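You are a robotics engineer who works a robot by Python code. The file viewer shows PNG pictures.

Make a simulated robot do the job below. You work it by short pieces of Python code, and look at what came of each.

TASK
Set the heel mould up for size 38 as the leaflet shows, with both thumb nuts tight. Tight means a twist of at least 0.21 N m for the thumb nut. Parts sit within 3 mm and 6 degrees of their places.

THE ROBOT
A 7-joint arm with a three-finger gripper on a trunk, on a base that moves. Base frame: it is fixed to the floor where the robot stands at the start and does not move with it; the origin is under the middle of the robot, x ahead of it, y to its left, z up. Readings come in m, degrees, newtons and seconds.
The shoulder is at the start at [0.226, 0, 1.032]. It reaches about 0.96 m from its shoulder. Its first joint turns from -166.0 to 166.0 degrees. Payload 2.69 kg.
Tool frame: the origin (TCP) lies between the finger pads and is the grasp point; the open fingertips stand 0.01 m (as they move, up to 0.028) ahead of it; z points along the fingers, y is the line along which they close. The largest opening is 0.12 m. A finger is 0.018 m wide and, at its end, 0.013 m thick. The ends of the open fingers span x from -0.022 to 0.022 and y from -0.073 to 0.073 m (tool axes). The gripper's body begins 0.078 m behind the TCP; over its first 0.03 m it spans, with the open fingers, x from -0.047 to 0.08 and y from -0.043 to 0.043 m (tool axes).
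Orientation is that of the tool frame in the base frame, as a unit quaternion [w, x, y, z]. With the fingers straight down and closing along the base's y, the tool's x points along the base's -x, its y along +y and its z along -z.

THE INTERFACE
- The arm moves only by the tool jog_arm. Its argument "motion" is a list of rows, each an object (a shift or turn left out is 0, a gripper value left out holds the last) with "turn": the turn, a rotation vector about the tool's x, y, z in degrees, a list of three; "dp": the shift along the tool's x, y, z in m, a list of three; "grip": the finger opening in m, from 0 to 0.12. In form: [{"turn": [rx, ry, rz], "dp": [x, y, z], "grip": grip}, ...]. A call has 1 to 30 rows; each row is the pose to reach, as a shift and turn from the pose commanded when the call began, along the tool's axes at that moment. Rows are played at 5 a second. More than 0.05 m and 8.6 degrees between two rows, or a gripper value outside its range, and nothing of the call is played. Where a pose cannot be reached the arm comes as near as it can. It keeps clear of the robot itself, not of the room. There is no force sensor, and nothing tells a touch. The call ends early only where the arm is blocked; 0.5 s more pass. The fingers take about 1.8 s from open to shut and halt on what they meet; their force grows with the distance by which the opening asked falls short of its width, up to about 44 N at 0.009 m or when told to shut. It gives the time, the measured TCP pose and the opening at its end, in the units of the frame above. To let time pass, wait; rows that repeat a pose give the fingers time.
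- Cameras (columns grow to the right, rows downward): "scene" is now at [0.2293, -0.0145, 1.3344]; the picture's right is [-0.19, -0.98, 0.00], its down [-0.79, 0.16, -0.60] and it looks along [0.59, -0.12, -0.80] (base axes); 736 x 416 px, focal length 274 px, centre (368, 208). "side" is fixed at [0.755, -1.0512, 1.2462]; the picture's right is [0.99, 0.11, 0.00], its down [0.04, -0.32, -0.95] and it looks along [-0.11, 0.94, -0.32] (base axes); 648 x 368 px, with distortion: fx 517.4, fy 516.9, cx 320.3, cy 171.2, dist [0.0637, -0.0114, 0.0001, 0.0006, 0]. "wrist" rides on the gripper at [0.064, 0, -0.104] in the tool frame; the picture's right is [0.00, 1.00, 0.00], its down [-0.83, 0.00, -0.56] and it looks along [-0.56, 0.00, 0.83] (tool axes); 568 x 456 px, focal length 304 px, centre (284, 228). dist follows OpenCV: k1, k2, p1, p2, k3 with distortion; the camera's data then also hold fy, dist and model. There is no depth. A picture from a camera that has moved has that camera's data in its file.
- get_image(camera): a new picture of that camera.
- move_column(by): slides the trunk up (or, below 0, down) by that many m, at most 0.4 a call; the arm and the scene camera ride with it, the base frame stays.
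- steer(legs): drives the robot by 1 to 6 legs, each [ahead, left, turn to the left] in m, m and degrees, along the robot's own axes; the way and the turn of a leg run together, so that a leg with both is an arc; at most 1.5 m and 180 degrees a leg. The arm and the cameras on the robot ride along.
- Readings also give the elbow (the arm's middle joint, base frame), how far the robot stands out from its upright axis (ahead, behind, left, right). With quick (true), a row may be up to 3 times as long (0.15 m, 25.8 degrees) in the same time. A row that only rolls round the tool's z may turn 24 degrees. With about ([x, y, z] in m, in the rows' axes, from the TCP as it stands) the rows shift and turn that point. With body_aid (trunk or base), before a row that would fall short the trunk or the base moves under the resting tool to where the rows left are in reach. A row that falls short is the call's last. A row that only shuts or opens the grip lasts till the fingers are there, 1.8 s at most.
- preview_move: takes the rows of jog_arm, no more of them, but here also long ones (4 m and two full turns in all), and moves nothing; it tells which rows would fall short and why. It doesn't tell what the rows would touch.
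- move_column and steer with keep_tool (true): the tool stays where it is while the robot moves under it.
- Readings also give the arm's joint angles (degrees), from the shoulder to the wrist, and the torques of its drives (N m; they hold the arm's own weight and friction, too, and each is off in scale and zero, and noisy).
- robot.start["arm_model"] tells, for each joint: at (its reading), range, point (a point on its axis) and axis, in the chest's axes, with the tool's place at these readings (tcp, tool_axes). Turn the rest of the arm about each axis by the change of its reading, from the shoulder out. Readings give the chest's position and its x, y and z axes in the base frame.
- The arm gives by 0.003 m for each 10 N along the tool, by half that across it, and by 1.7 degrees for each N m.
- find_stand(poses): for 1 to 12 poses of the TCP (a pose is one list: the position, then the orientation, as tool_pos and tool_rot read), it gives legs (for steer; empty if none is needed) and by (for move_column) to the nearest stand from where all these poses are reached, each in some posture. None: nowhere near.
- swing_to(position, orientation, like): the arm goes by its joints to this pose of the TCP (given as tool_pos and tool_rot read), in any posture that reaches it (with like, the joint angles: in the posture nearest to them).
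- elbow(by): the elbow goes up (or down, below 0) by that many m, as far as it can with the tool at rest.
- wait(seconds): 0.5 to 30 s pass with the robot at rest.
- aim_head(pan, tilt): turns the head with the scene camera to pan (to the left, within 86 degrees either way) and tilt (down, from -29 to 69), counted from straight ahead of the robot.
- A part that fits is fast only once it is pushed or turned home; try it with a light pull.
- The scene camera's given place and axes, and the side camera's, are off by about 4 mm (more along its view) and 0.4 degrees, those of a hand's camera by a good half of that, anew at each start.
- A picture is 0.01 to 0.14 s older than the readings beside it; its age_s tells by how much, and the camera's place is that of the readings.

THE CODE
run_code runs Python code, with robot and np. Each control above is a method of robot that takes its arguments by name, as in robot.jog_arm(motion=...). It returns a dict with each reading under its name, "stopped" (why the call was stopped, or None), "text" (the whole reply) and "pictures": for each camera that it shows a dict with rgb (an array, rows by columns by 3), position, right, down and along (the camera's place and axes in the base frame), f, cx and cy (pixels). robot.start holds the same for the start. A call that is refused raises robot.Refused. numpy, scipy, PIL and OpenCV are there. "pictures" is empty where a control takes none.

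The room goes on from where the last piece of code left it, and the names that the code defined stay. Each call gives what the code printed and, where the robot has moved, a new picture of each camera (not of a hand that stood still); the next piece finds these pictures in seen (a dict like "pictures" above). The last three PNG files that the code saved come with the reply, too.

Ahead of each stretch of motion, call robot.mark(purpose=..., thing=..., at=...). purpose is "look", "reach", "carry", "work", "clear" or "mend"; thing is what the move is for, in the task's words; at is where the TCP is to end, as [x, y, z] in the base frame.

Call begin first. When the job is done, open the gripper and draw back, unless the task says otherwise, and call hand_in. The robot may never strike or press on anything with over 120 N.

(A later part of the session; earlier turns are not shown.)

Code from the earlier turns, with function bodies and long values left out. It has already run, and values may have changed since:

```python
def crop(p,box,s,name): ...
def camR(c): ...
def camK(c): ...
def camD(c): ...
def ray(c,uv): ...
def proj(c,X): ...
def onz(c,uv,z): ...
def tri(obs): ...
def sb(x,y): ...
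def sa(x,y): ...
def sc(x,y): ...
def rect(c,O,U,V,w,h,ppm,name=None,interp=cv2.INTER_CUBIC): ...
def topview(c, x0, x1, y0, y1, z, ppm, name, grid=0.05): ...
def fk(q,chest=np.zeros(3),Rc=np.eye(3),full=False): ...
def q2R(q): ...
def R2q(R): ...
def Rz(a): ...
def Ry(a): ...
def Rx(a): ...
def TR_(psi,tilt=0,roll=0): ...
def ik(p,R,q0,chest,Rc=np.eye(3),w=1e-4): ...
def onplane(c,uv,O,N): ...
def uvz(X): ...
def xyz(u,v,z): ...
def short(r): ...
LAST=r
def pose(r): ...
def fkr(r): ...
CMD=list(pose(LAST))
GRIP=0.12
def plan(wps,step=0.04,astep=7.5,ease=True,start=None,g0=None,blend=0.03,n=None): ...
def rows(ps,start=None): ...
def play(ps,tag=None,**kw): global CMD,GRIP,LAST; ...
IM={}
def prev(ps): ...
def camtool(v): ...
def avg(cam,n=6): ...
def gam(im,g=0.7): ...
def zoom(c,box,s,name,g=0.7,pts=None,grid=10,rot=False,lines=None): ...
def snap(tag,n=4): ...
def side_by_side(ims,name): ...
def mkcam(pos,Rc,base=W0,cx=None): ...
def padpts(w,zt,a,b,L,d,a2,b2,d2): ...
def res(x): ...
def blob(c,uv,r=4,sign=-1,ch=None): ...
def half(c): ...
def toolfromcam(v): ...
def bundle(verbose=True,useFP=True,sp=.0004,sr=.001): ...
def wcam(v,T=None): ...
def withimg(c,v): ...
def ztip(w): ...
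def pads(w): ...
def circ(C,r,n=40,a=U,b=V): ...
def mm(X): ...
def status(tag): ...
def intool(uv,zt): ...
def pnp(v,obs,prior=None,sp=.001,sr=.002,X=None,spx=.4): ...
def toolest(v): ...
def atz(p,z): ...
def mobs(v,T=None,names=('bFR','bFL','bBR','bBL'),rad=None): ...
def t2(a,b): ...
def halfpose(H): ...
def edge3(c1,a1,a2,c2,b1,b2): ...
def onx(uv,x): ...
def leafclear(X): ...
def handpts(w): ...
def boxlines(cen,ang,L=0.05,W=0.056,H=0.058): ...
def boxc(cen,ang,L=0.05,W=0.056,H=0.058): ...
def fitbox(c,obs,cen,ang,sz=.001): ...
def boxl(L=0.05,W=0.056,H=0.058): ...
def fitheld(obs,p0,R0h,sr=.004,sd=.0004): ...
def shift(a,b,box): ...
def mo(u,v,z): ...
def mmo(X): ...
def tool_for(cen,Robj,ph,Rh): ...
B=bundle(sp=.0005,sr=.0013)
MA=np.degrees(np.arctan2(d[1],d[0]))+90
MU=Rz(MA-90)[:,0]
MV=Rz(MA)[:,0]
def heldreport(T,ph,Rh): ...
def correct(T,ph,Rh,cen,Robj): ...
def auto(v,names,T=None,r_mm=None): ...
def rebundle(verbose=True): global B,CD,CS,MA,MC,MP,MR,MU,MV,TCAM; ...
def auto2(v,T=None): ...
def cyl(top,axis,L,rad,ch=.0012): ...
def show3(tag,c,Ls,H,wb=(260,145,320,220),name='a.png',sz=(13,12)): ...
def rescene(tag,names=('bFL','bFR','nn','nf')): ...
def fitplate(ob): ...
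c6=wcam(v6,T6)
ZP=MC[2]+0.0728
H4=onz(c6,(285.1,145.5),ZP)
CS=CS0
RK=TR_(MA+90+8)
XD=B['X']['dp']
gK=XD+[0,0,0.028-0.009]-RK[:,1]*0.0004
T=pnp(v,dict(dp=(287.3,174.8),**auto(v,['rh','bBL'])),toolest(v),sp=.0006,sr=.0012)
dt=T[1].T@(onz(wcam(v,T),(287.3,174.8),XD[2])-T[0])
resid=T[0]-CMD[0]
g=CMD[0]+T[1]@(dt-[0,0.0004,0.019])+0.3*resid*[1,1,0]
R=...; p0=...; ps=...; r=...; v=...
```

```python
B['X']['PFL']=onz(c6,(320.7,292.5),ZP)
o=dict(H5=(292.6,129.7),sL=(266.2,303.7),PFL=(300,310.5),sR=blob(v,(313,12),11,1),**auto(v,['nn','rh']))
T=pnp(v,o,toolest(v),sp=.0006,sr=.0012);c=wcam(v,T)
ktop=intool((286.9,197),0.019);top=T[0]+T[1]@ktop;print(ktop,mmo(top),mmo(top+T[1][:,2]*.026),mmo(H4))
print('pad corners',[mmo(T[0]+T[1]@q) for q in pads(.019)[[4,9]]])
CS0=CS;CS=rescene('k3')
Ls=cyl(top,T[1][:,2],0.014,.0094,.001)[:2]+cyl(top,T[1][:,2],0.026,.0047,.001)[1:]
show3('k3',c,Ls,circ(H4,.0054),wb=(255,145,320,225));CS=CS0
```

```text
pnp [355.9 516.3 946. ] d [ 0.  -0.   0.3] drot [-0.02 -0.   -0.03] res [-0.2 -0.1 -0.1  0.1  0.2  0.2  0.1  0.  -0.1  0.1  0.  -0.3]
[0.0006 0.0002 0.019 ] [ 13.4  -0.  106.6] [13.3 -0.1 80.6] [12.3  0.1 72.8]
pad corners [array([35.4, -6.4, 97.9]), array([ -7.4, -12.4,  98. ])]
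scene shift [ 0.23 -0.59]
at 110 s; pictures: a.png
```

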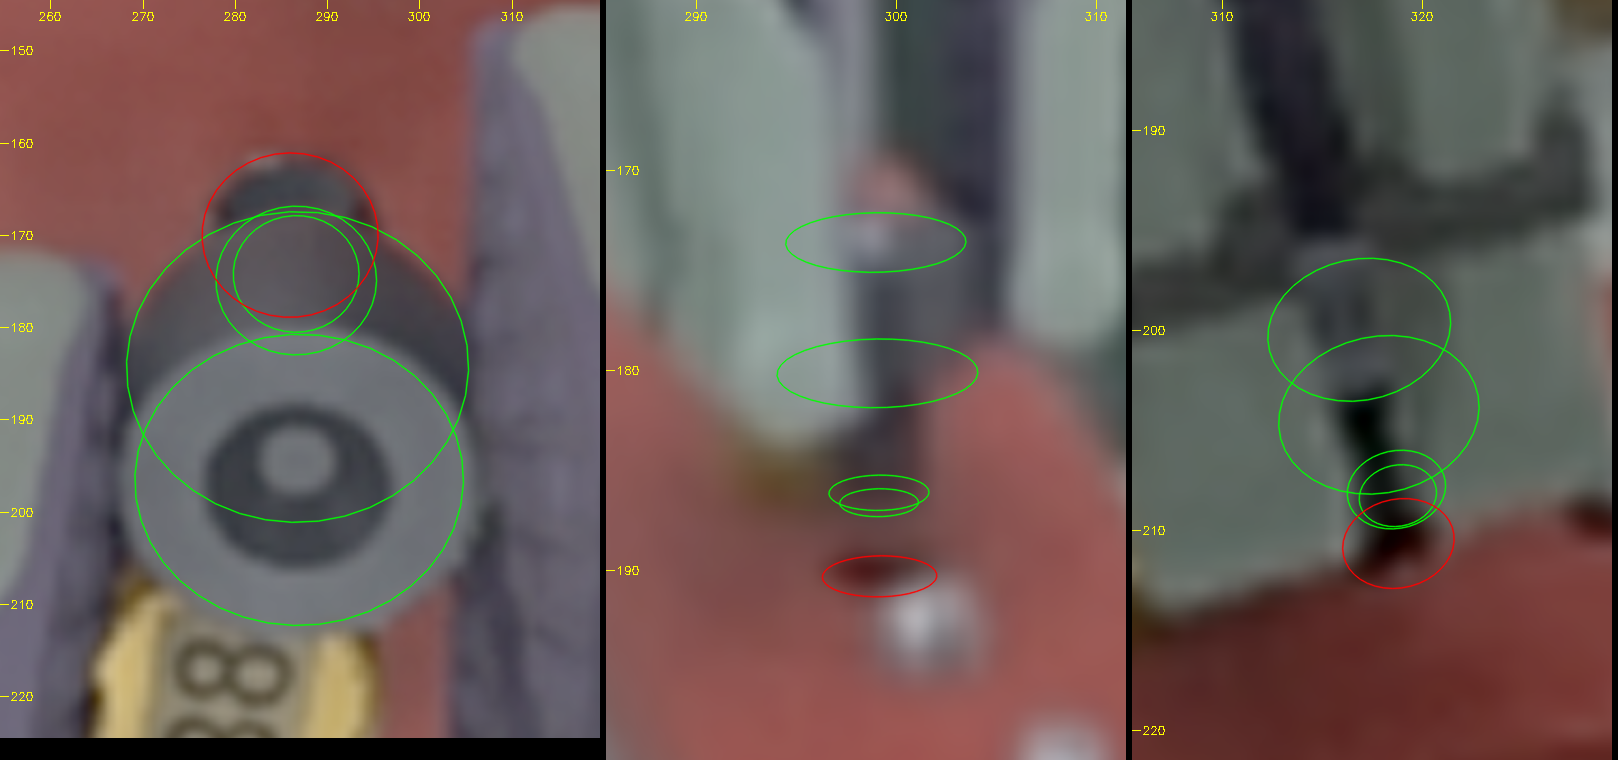

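```python
p0=CMD[0]-MU*0.0007+MV*0.0001;R=CMD[1]
robot.mark(purpose='carry',thing='dark plug',at=[float(x) for x in p0-[0,0,.02]])
r=play([(p0-[0,0,z],R,GRIP) for z in(0.003,0.006,0.008,0.011,0.015,0.018,0.0202)],'k4');status('k4')
v=IM['k4']['wrist'];print(shift(IM['k3']['wrist'],v,(273,185,301,209)))
side_by_side([zoom(v,(235,90,335,330),4.,None,g=.6),zoom(IM['k4']['side'],(278,160,322,210),18,None)],'a.png')
side_by_side([zoom(IM['e1']['wrist'],(395,165,465,235),10,None,g=.5),zoom(IM['k4']['side'],(250,180,276,202),28,None,g=.6)],'b.png')
```

```text
t 111.3 pos [ 0.6089 -0.1462  0.9278] err mm [-0.2  1.2  1.3] rot err [ 0.21  0.14 -0.1 ] w 0.019 
  q [-73.4, 105.7, 73.2, 131.5, 67.3, 91.9, 20.5] tq [2.16, 11.78, -9.31, -2.35, 0.19, 0.13, -0.18] chest z 1.0316
k4 cam in meas tool [ 0.0641 -0.0002 -0.1041] in cmd [ 0.0634 -0.0005 -0.1051]  [ 0.0029 -0.0004  0.002  -0.5579]
tool(cam) uvz [355.4 516.8 927.4] cmd [354.6 516.7 926.5] meas [353.4 517.  927.8] rot-cmd [-0.1   0.19 -0.11]
(array([ 0.02, -0.02], dtype=float32), 0.999)
at 111 s; pictures: scene, wrist, side, a.png, b.png
```

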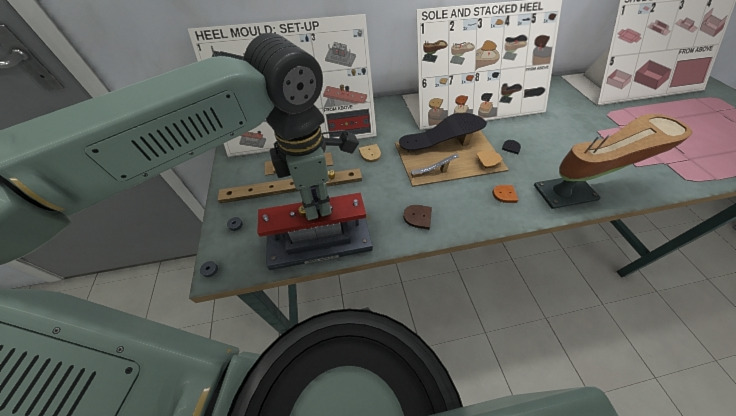

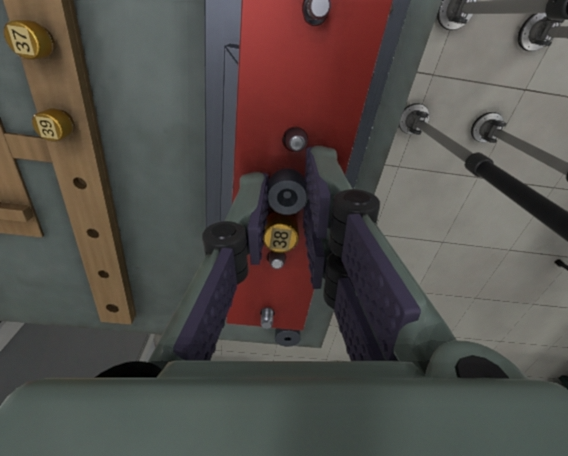

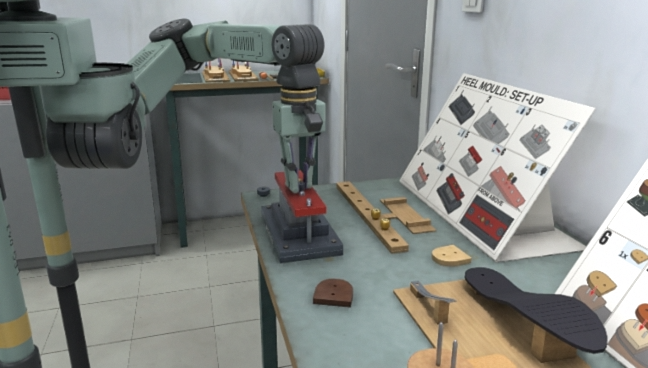

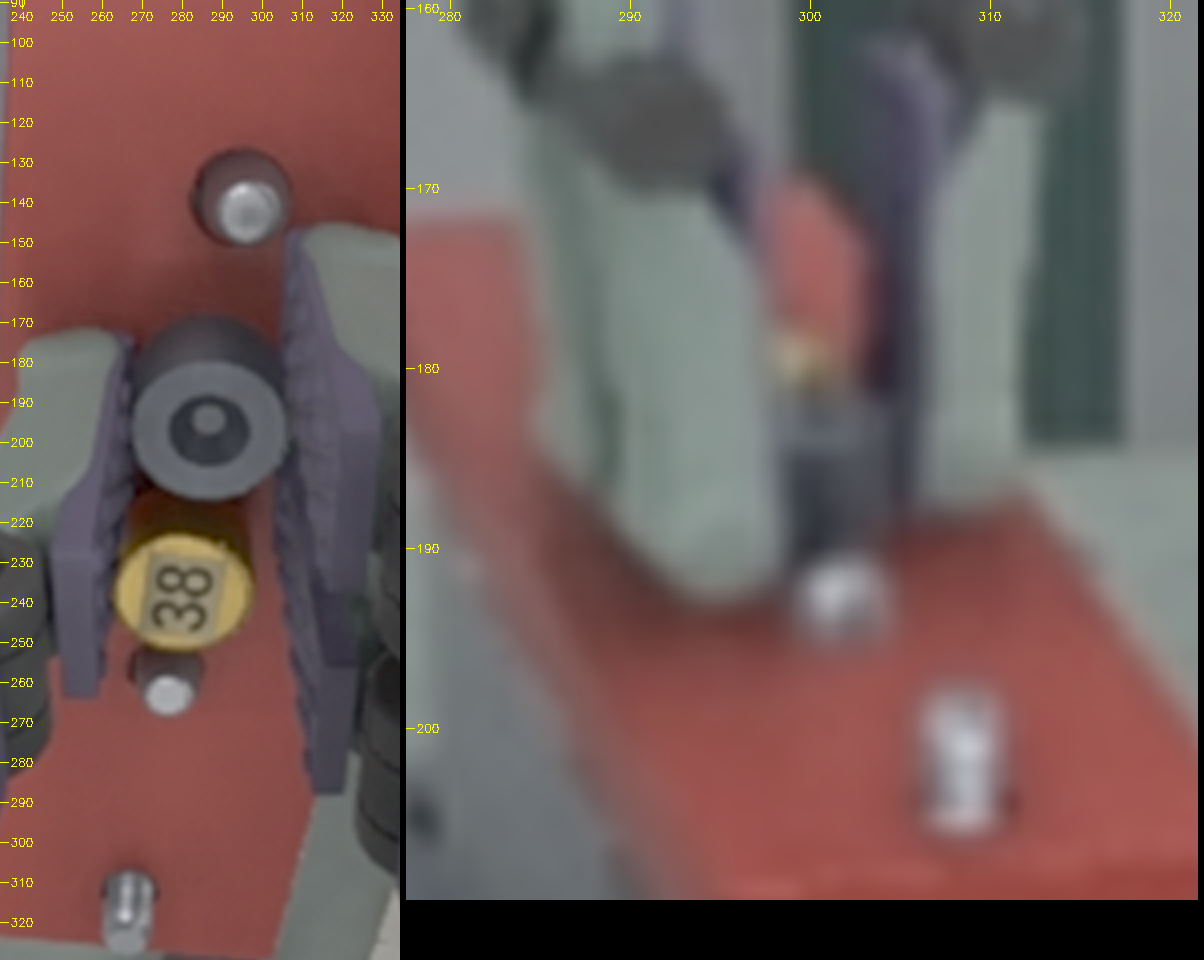

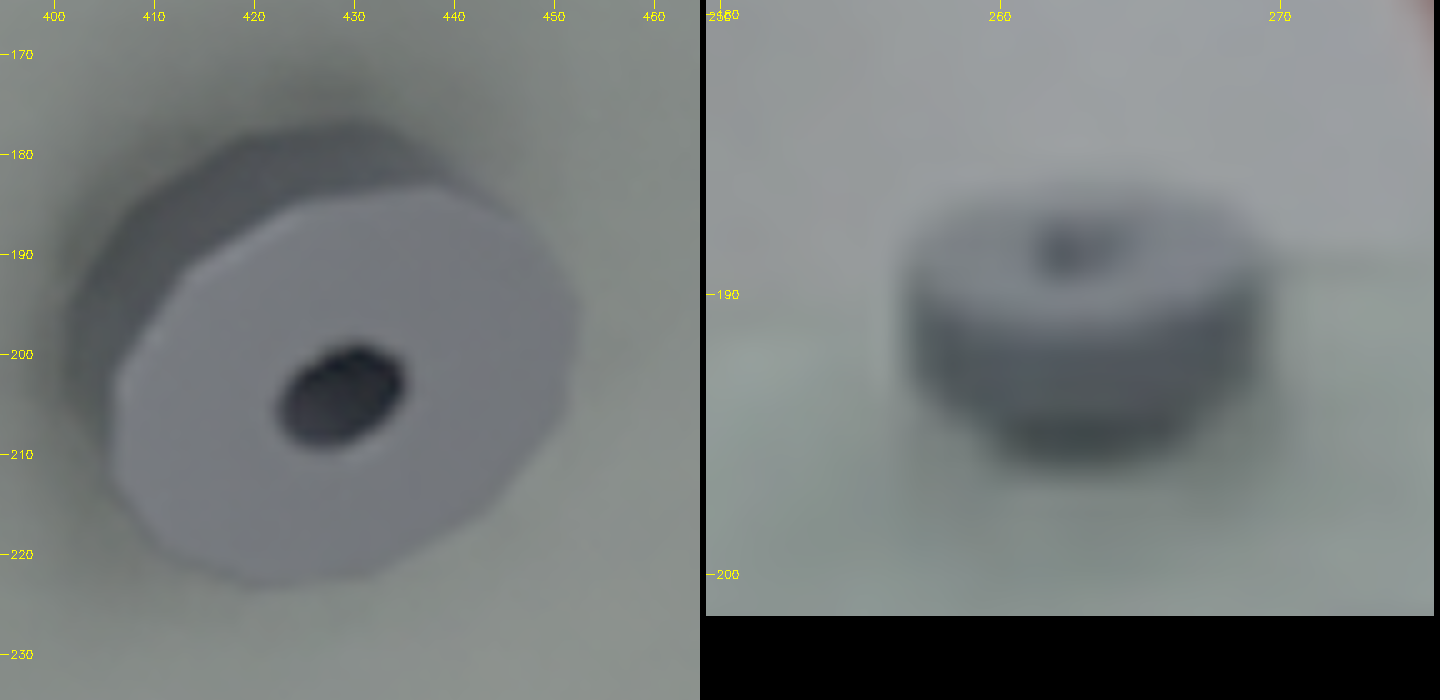

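```python
ve=IM['e1']['wrist'];Te=pnp(ve,dict(**auto(ve,['nn','nf','rh']),h1=(133.48,104.43),d1=(289.77,179.08)),toolest(ve),sp=.0006,sr=.0012);ce=wcam(ve,Te)
NF=B['X']['nf'];NN=B['X']['nn']
for q in[(438.5,183),(424.5,185),(413.5,192),(406.3,203),(405.7,212.5),(432,222),(443.5,216),(451.3,206),(452.7,195)]:
    d=onz(ce,q,NF[2])-onz(ce,(428.84,204.06),NF[2]);print(round(np.linalg.norm(d)*1e3,1),round(np.degrees(np.arctan2(d[1],d[0]))%30,1),end=' | ')
print()
ch=np.array(LAST['chest position']);Rc=np.array(LAST['chest axes']).T;q0=np.array(LAST['joint angles'])
for n,p in(('nf',NF+[0,0,.02]),('nn',NN+[0,0,.02]),('sL',mo(-.086,0,.115)),('sR',mo(.086,0,.115))):
    q,e=ik(p,TR_(120),q0,ch,Rc);print(n,np.round(q),'psi+q7',round(q[6]+120))
print(robot.get_image(camera='wrist').keys())
print([robot.get_image(camera='wrist').get('joint torques') for i in range(3)])
```

```text
pnp [191.9 676.8 881.6] d [-0.2  0.9 -0.5] drot [-0.05  0.04 -0.07] res [ 0.   0.5  0.   0.3 -0.4 -0.2  0.3  0.3 -0.2 -0.8]
15.5 13.9 | 15.4 16.4 | 15.2 15.4 | 15.2 18.3 | 15.3 16.6 | 15.4 14.2 | 15.6 14.6 | 15.4 15.9 | 15.3 17.6 | 
nf [-85.  96.  88. 113.  84.  89.  52.] psi+q7 172
nn [-104.   97.   87.  125.   83.   88.   59.] psi+q7 179
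sL [-86. 102.  72. 128.  69.  97.  36.] psi+q7 156
sR [-61. 110.  74. 130.  65.  89.   9.] psi+q7 129
dict_keys(['stopped', 'text', 'taken', 'pictures'])
[None, None, None]
at 111 s; pictures: none, as the robot has not moved
```

```python
p0=CMD[0]+[0,0,0.0005];R=CMD[1]
robot.mark(purpose='clear',thing='dark plug',at=[float(x) for x in p0+[0,0,.035]])
r=play([(p0,R,0.017),(p0,R,0.025),(p0+[0,0,.004],R,0.030),(p0+[0,0,.018],R,0.031),(p0+[0,0,.036],R,0.033)],'k5')
RN=TR_(210.9);gN=NF+[0,0,0.0185]
robot.mark(purpose='reach',thing='first thumb nut',at=[float(x) for x in gN])
ps=plan([(mo(-0.07,0.04,0.148),TR_(150),0.04),(gN+[0,0,0.085],TR_(198),0.046),(gN+[0,0,0.028],RN,0.046)],step=0.035,astep=7.6,blend=.025);prev(ps)
for p,R_,g in ps: print(mmo(p),end=' ')
r=play(ps,'n1');status('n1')
zoom(IM['k5']['wrist'],(220,0,345,290),4,'b.png',g=.7)
v=IM['n1']['wrist'];zoom(v,(225,120,355,230),9,'a.png',g=.55);
```

```text
t 113.2 pos [ 0.6078 -0.1461  0.9631] err mm [-1.3  1.3  0.1] rot err [ 0.21  0.14 -0.1 ] w 0.0328 
  q [-73.7, 107.8, 68.4, 129.0, 62.7, 94.8, 21.3] tq [1.97, 11.45, -8.55, -3.29, 0.0, 0.39, -0.07] chest z 1.0316
k5 cam in meas tool [ 0.0638  0.0002 -0.1041] in cmd [ 0.0625  0.0008 -0.1039]  [ 0.0036  0.      0.002  -0.5584]
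14 every row is in reach
[  0.8   5.8 143.3] [-18.7  15.2 144.6] [-38.1  24.6 145.9] [-57.6  33.9 147. ] [-76.   41.1 144.5] [-93.1  45.6 137.3] [-110.    49.7  129.5] [-127.    53.8  121.7] [-143.9   57.8  113.9] [-160.9   61.9  106.1] [-175.6   65.5   95.1] [-181.    66.8   70.6] [-181.    66.8   49.5] [-181.    66.8   39.8] t 116.7 pos [0.5993 0.0562 0.86  ] err mm [-1.4  0.2 -0.2] rot err [-0.06  0.22 -0.05] w 0.0459 
  q [-85.7, 107.7, 92.0, 112.8, 74.2, 81.6, -36.0] tq [1.71, 15.35, -10.93, -1.49, -0.04, 0.29, -0.08] chest z 1.0316
n1 cam in meas tool [ 0.0645  0.0008 -0.1045] in cmd [ 0.0638  0.0001 -0.104 ]  [ 0.0049  0.0025  0.0007 -0.5592]
tool(cam) uvz [161.8 582.4 860.1] cmd [161.5 581.3 860.2] meas [160.8 580.1 860. ] rot-cmd [-0.32  0.05  0.01]
at 117 s; pictures: scene, wrist, side, b.png, a.png
```

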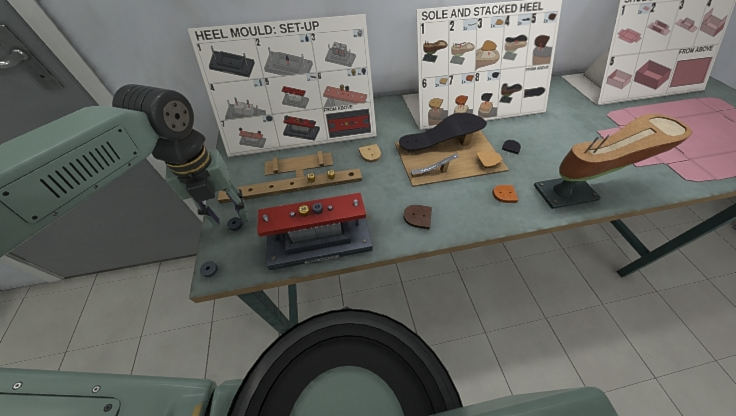

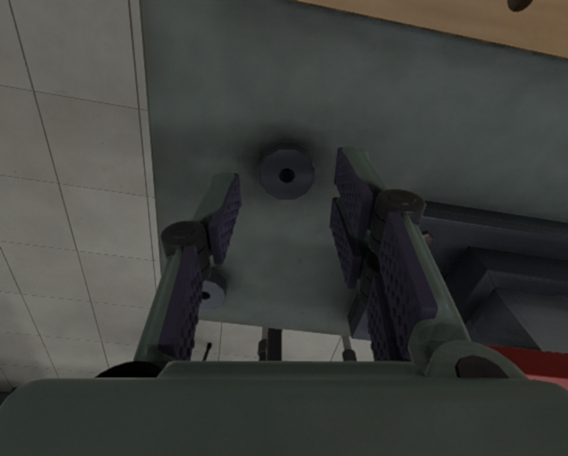

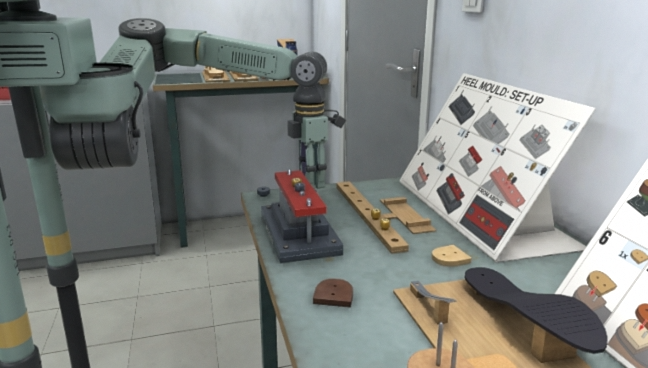

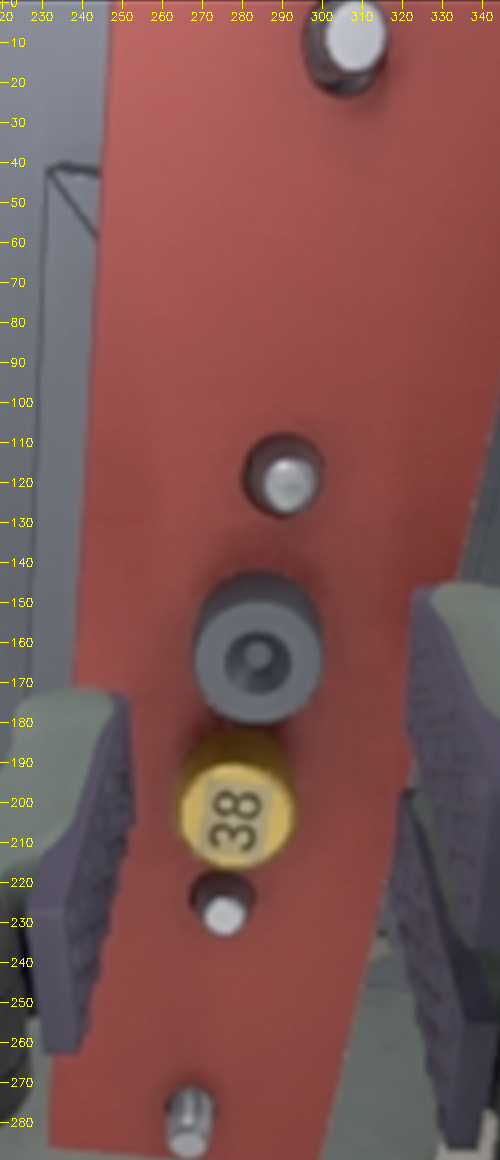

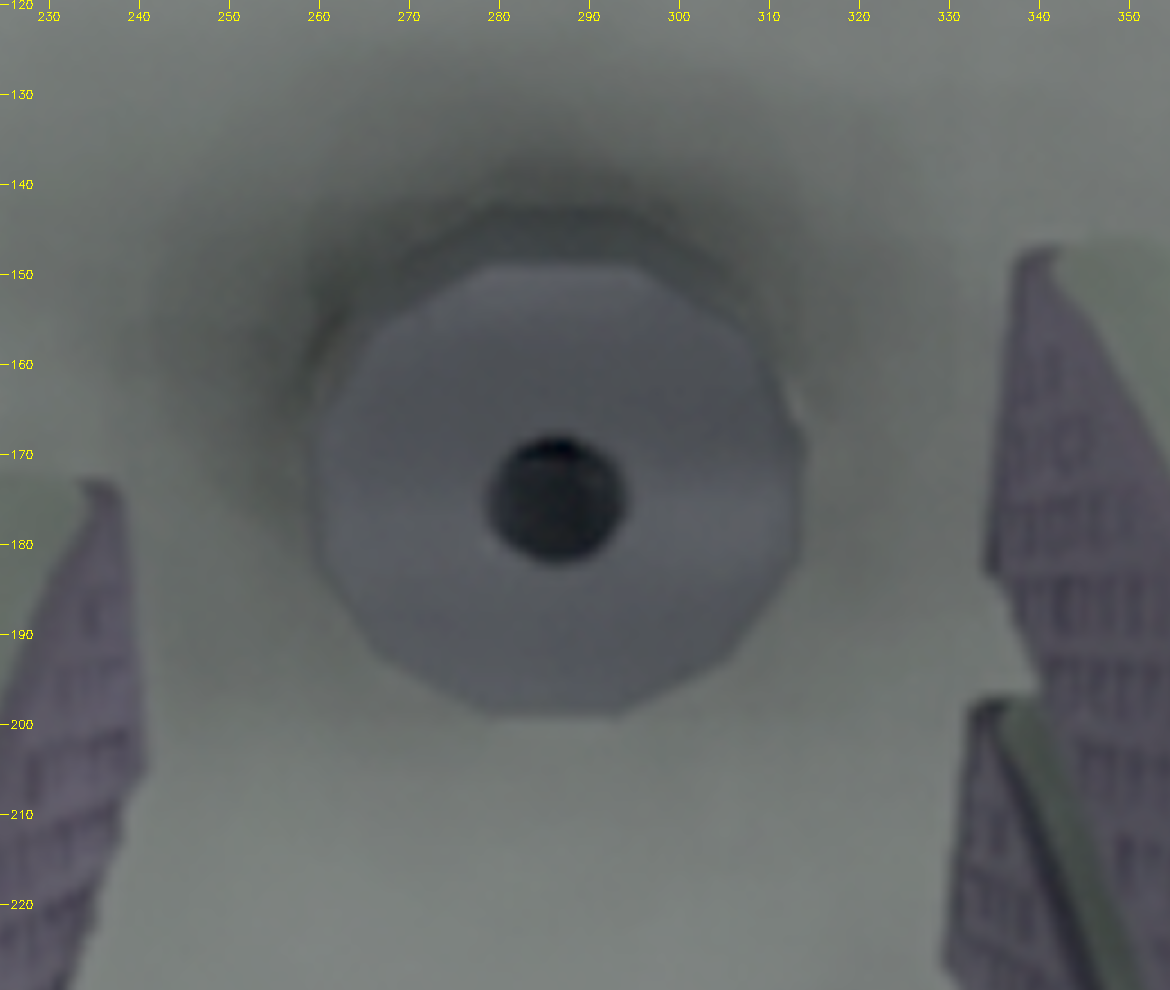

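```python
T=pnp(v,dict(nf=(286.4,175.1),nn=blob(v,(205,294),6)),toolest(v),sp=.0006,sr=.0012)
dt=T[1].T@(onz(wcam(v,T),(286.4,175.1),NF[2])-T[0]);print(dt*1e3);resid=T[0]-CMD[0]
g=CMD[0]+T[1]@(dt-[0,0.0,0.0185])+0.3*resid*[1,1,0];R=CMD[1]
ps=[(g+[0,0,z],R,w_) for z,w_ in((0.021,.045),(0.011,.043),(0.003,.040),(0,.037),(0,.031),(0,.026),(0,.0235),(0,.0235),(0,.0235))]
r=play(ps,'n2');status('n2')
v=IM['n2']['wrist'];side_by_side([zoom(v,(235,140,340,240),8,None,g=.55),zoom(IM['n2']['side'],(270,160,335,220),13,None)],'a.png')
SL=B['X']['sL'];SR=B['X']['sR']
RS=TR_(315.9);tg=SL+[0,0,0.006+0.015+0.0185];p0=CMD[0].copy()
ps=[(p0+[0,0,z],R,GRIP) for z in(0.005,0.016)]
ps+=plan([(p0+[0,0,0.07],TR_(232)),(mo(-0.15,0.045,0.135),TR_(262)),(tg+[0,0,0.018],TR_(309)),(tg,RS)],step=0.03,astep=7.6,start=ps[-1][:2],blend=0.02);prev(ps)
for p,R_,g in ps: print(mmo(p),end=' ')
```

```text
pnp [161.3 581.7 859.6] d [-0.1  0.4 -0.5] drot [ 0.02 -0.01 -0.02] res [ 0.1  0.1 -0.1 -0.3]
[-0.2383  0.1312 45.861 ]
t 118.9 pos [0.6001 0.0551 0.8326] err mm [-0.5 -0.7 -0.3] rot err [-0.06  0.22  0.06] w 0.03 
  q [-85.2, 106.0, 94.9, 113.5, 77.0, 79.5, -36.8] tq [1.86, 15.64, -10.76, -1.39, -0.06, 0.27, -0.09] chest z 1.0316
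n2 cam in meas tool [ 0.0644 -0.0002 -0.1038] in cmd [ 0.064   0.0002 -0.1033]  [ 0.0038  0.0003  0.0019 -0.5582]
tool(cam) uvz [162.2 582.6 832. ] cmd [161.6 581.1 832.9] meas [162.1 580.4 832.6] rot-cmd [-0.22 -0.07 -0.06]
18 every row is in reach
[-180.9   66.6   17.4] [-180.9   66.6   28.4] [-180.9   66.6   38.6] [-180.9   66.6   57.2] [-180.4   66.3   75.3] [-176.1   63.2   90.5] [-168.7   58.1  103.2] [-161.2   52.9  115.9] [-153.7   47.6  128.3] [-145.    41.5  135.2] [-135.2   34.7  136.6] [-125.3   27.8  137.7] [-115.4   20.9  138.8] [-105.5   14.   139.9] [-95.6   7.  141. ] [-87.7   1.5 138.1] [-85.8   0.2 129.8] [-85.8   0.2 124.1]
at 119 s; pictures: scene, wrist, side, a.png
```

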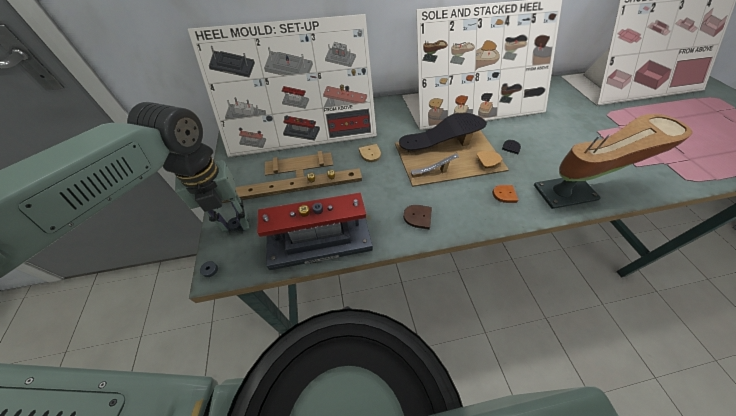

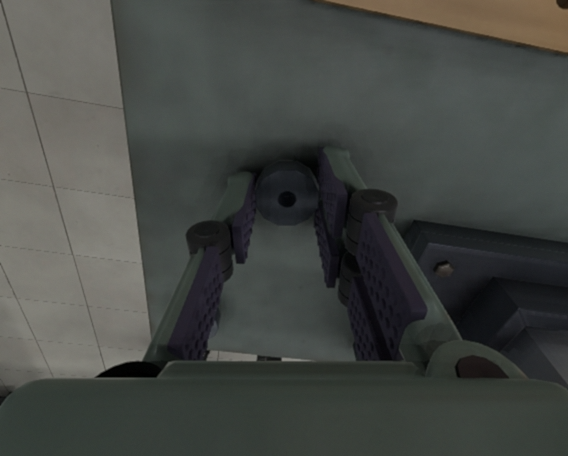

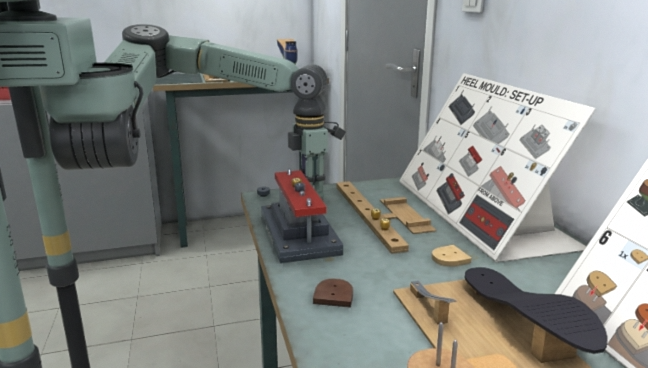

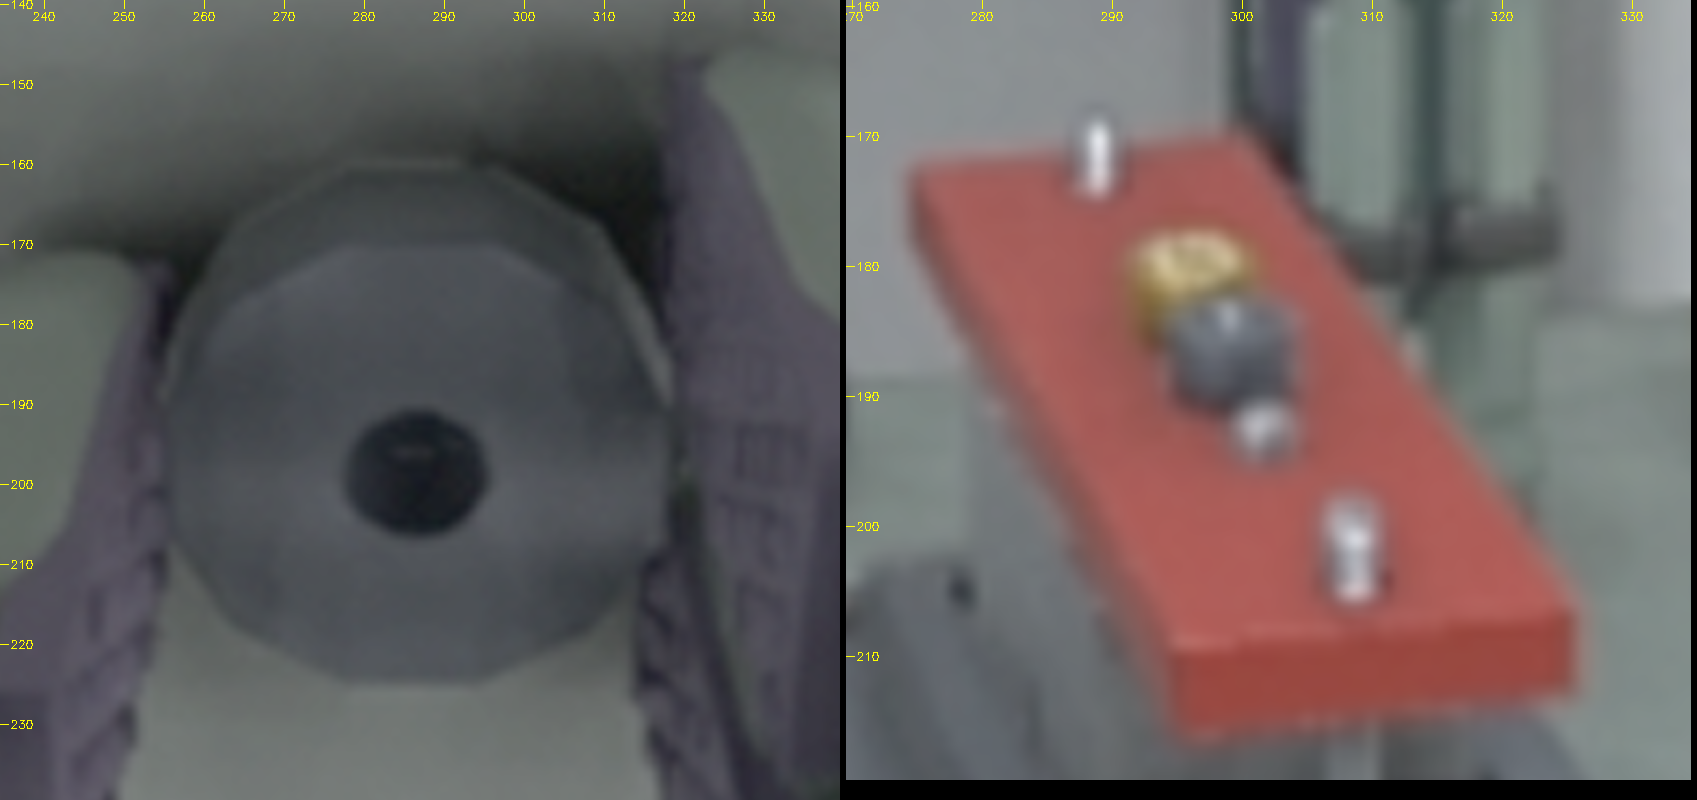

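```python
ntop=intool((286.5,198.7),0.0187);print(ntop)
robot.mark(purpose='carry',thing='first thumb nut',at=[float(x) for x in tg])
r=play(ps,'n3');status('n3')
v=IM['n3']['wrist'];T=toolest(v);c=wcam(v,T)
names=['sR','cBL','cFL','bBL','bFL','PBL','PFL','nn','rh','H5']
zoom(v,(140,40,440,350),4,'a.png',g=.6,pts=proj(c,[B['X'][n] for n in names]));zoom(IM['n3']['side'],(265,140,320,195),18,'b.png');
```

```text
[-0.0001  0.      0.0187]
t 123.0 pos [ 0.5735 -0.0574  0.9441] err mm [ 0.2 -0.4 -0.4] rot err [-0.17  0.19  0.05] w 0.03 
  q [-89.4, 112.8, 75.1, 127.1, 62.9, 87.6, -155.6] tq [1.46, 11.69, -9.88, -3.18, 0.09, 0.29, -0.13] chest z 1.0322
n3 cam in meas tool [ 0.0641 -0.0014 -0.1039] in cmd [ 0.0636 -0.0011 -0.1035]  [ 0.0042  0.0024  0.0004 -0.5551]
tool(cam) uvz [256.4 514.2 943.6] cmd [257.3 515.5 944.5] meas [257.8 515.5 944.1] rot-cmd [-0.08 -0.05 -0.04]
at 123 s; pictures: scene, wrist, side, a.png, b.png
```

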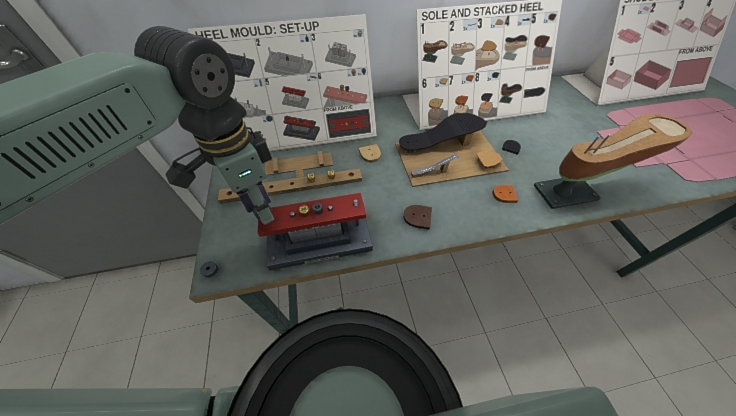

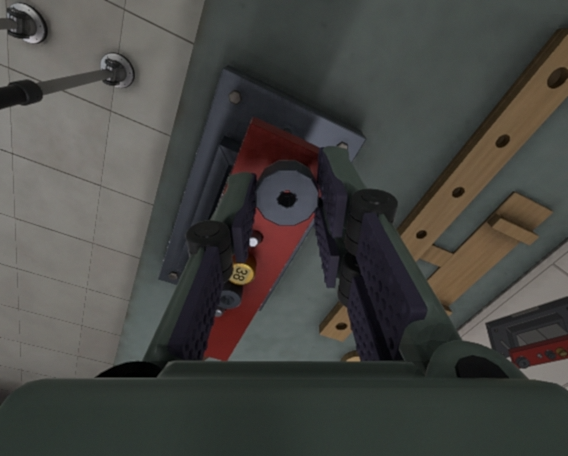

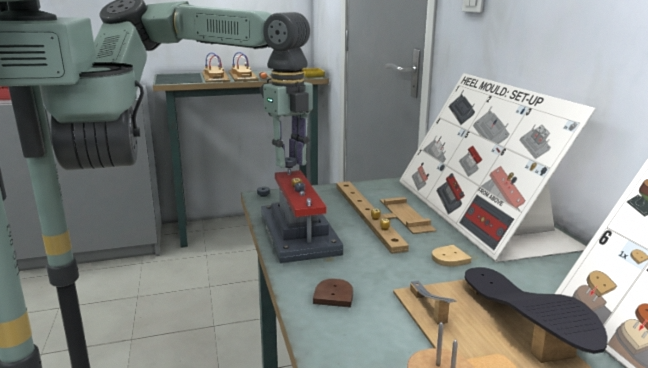

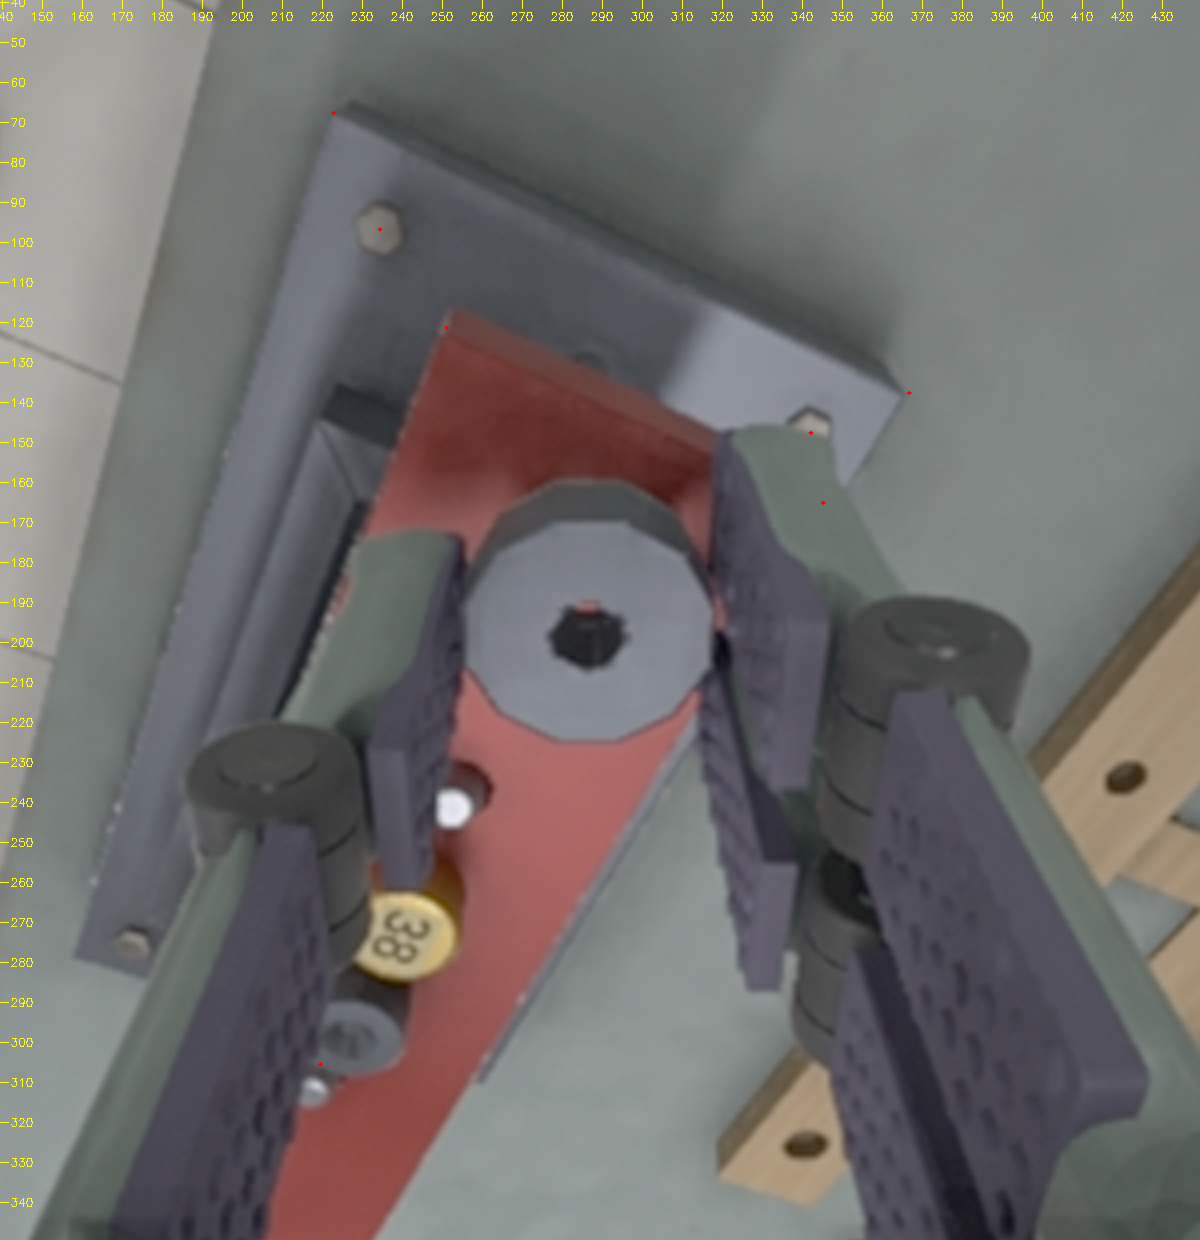

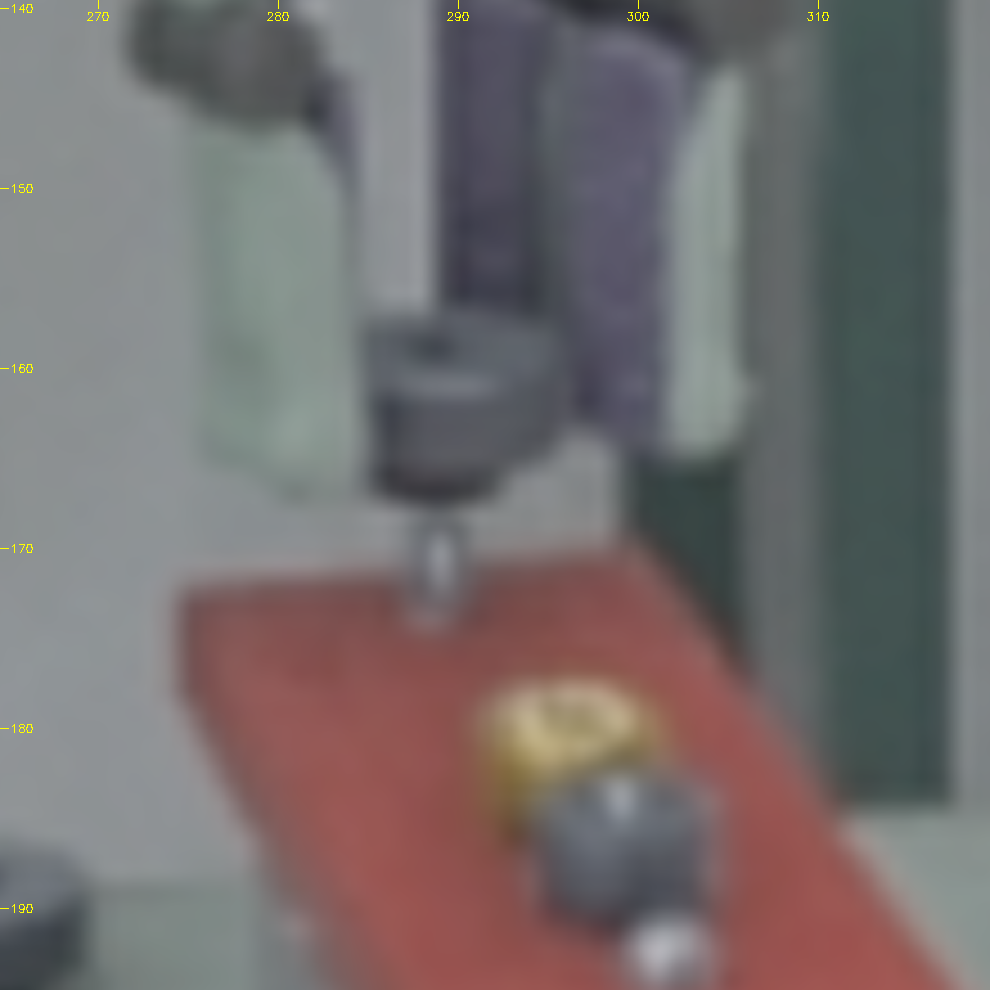

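```python
o=dict(bFL=(234.3,96.5),cFL=(223,67.5),cBL=(366.3,138),bFR=(172.3,275.3),cFR=(157.7,278.5),PFL=(250.5,121.5),rh=blob(v,(557,77),16))
T=pnp(v,o,toolest(v),sp=.0006,sr=.0012);c=wcam(v,T)
ntop=intool(blob(v,(286.5,198.7),12) and (286.5,198.7),0.0187);top=T[0]+T[1]@ntop;print(mmo(top),mmo(top+T[1][:,2]*.015),mmo(SL),'tilt',np.degrees(uvz(T[1][:,2])[:2]))
Ls=[circ(top,.0152),circ(top-[0,0,.010],.0152),circ(top-[0,0,.015],.009)]
CS0=CS;CS=rescene('n3');show3('n3',c,Ls,circ(SL,.004),wb=(245,150,330,235));CS=CS0
print(robot.preview_move(motion=[{'turn':[0,0,a],'dp':[0,0,.008],'grip':GRIP} for a in(100,200,300,320,326,330)])['text'])
```

```text
pnp [257.  515.3 944.1] d [-0.2  0.2  0. ] drot [-0.03 -0.02  0.07] res [-0.1  0.3 -0.3  0.1  0.2 -0.1  0.3  0.2 -0.3 -0.   0.2 -0.1 -0.1 -0.3]
[-86.   0. 105.] [-86.  -0.  90.] [-85.8   0.2  84.6] tilt [ 0.0715 -0.1313]
scene shift [ 0.21 -0.5 ]
every row is in reach
at 123 s; pictures: scene, wrist, side, a.png
```

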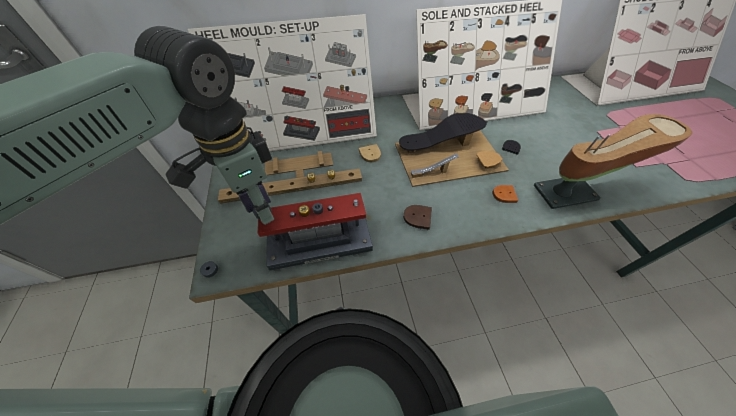

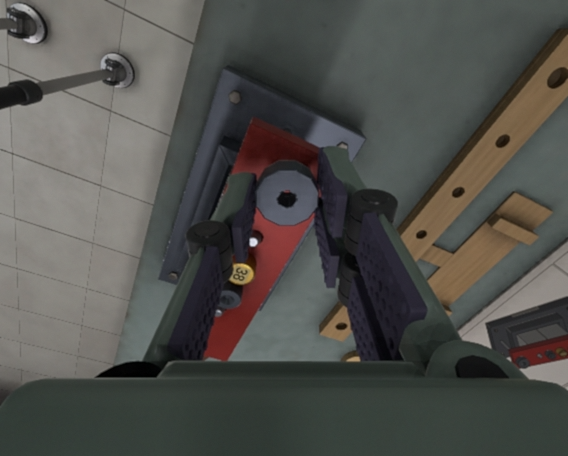

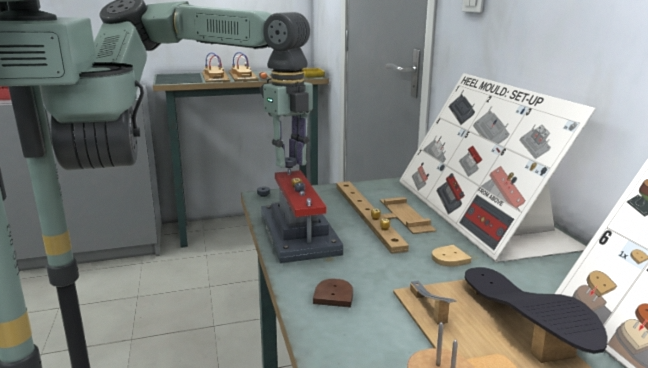

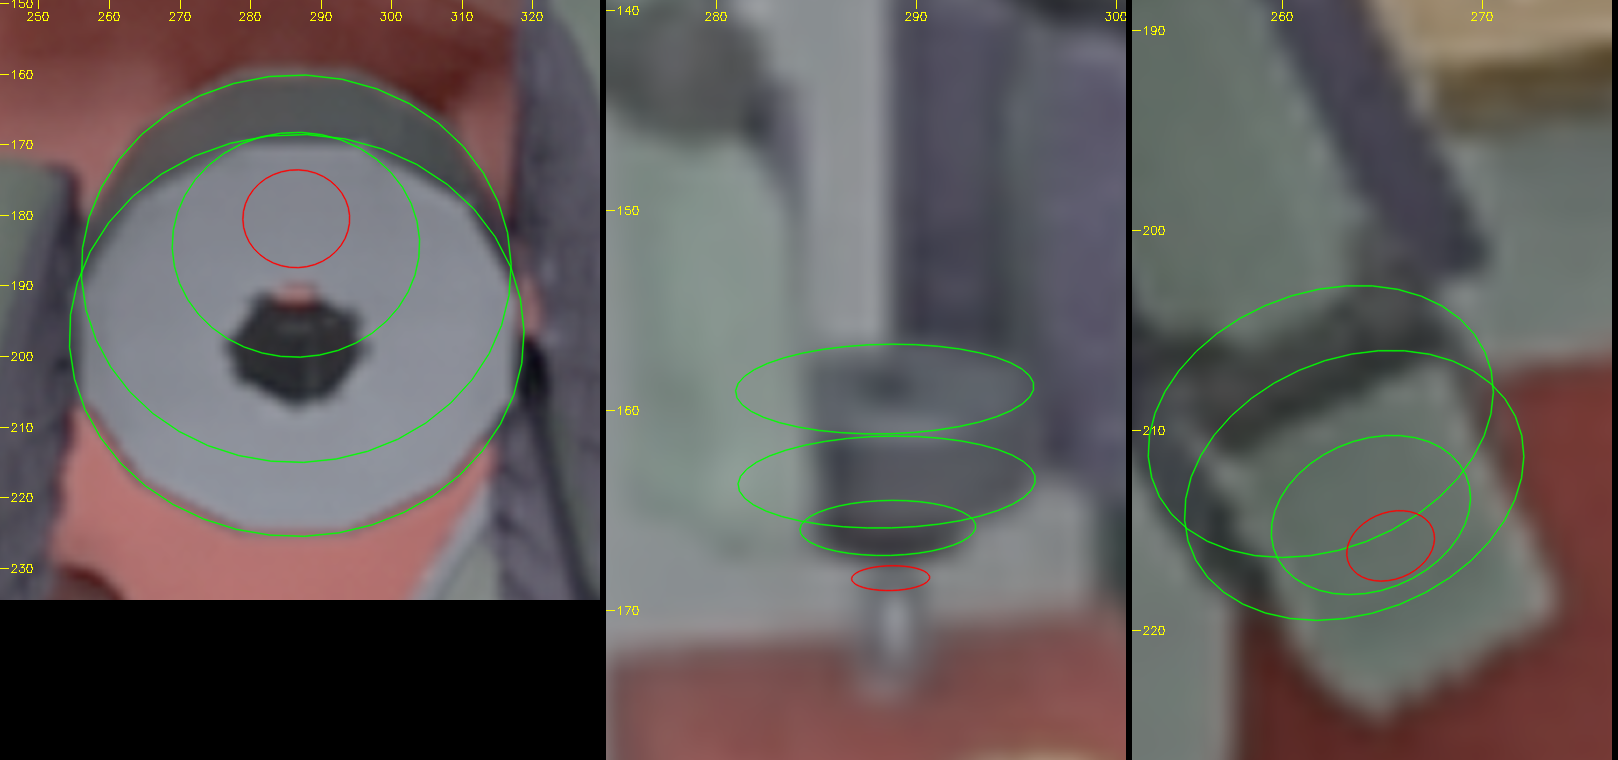

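```python
p0=CMD[0]+MU*0.0001+MV*0.0001;R=CMD[1]
robot.mark(purpose='carry',thing='first thumb nut',at=[float(x) for x in p0-[0,0,.008]])
r=play([(p0-[0,0,z],R,GRIP) for z in(0.002,0.004,0.0055,0.007,0.008)],'n4');status('n4')
v=IM['n4']['wrist'];print(shift(IM['n3']['wrist'],v,(262,205,312,228)))
def pose_by(v,names,extra=None):
    o=auto(v,names);o.update(extra or {});return pnp(v,o,toolest(v),sp=.0006,sr=.0012)
T=pose_by(v,['bFL','bFR','rh']);print('nut top',mmo(T[0]+T[1]@ntop))
side_by_side([zoom(v,(245,150,330,235),7,None,g=.6),zoom(IM['n4']['side'],(270,150,310,190),18,None)],'a.png')
```

```text
t 124.4 pos [ 0.5734 -0.0574  0.9361] err mm [-0.  -0.4 -0.4] rot err [ 0.06 -0.15 -0.06] w 0.03 
  q [-89.4, 112.4, 75.9, 127.9, 64.0, 86.6, -156.0] tq [2.11, 11.85, -9.41, -3.02, 0.09, 0.24, -0.07] chest z 1.0322
n4 cam in meas tool [ 0.0628 -0.0004 -0.1045] in cmd [ 0.0626 -0.0009 -0.104 ]  [ 0.0042 -0.0005  0.0028 -0.5575]
tool(cam) uvz [257.5 515.3 936.3] cmd [257.4 515.6 936.5] meas [257.8 515.4 936.1] rot-cmd [ 0.14 -0.13 -0.03]
(array([0.04, 0.02], dtype=float32), 0.983)
pnp [257.1 516.9 936.9] d [-0.4  1.5  0.6] drot [ 0.03 -0.04 -0.13] res [ 1.4  0.  -1.4  0.2]
nut top [-85.9   1.7  97.8]
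at 124 s; pictures: scene, wrist, side, a.png
```

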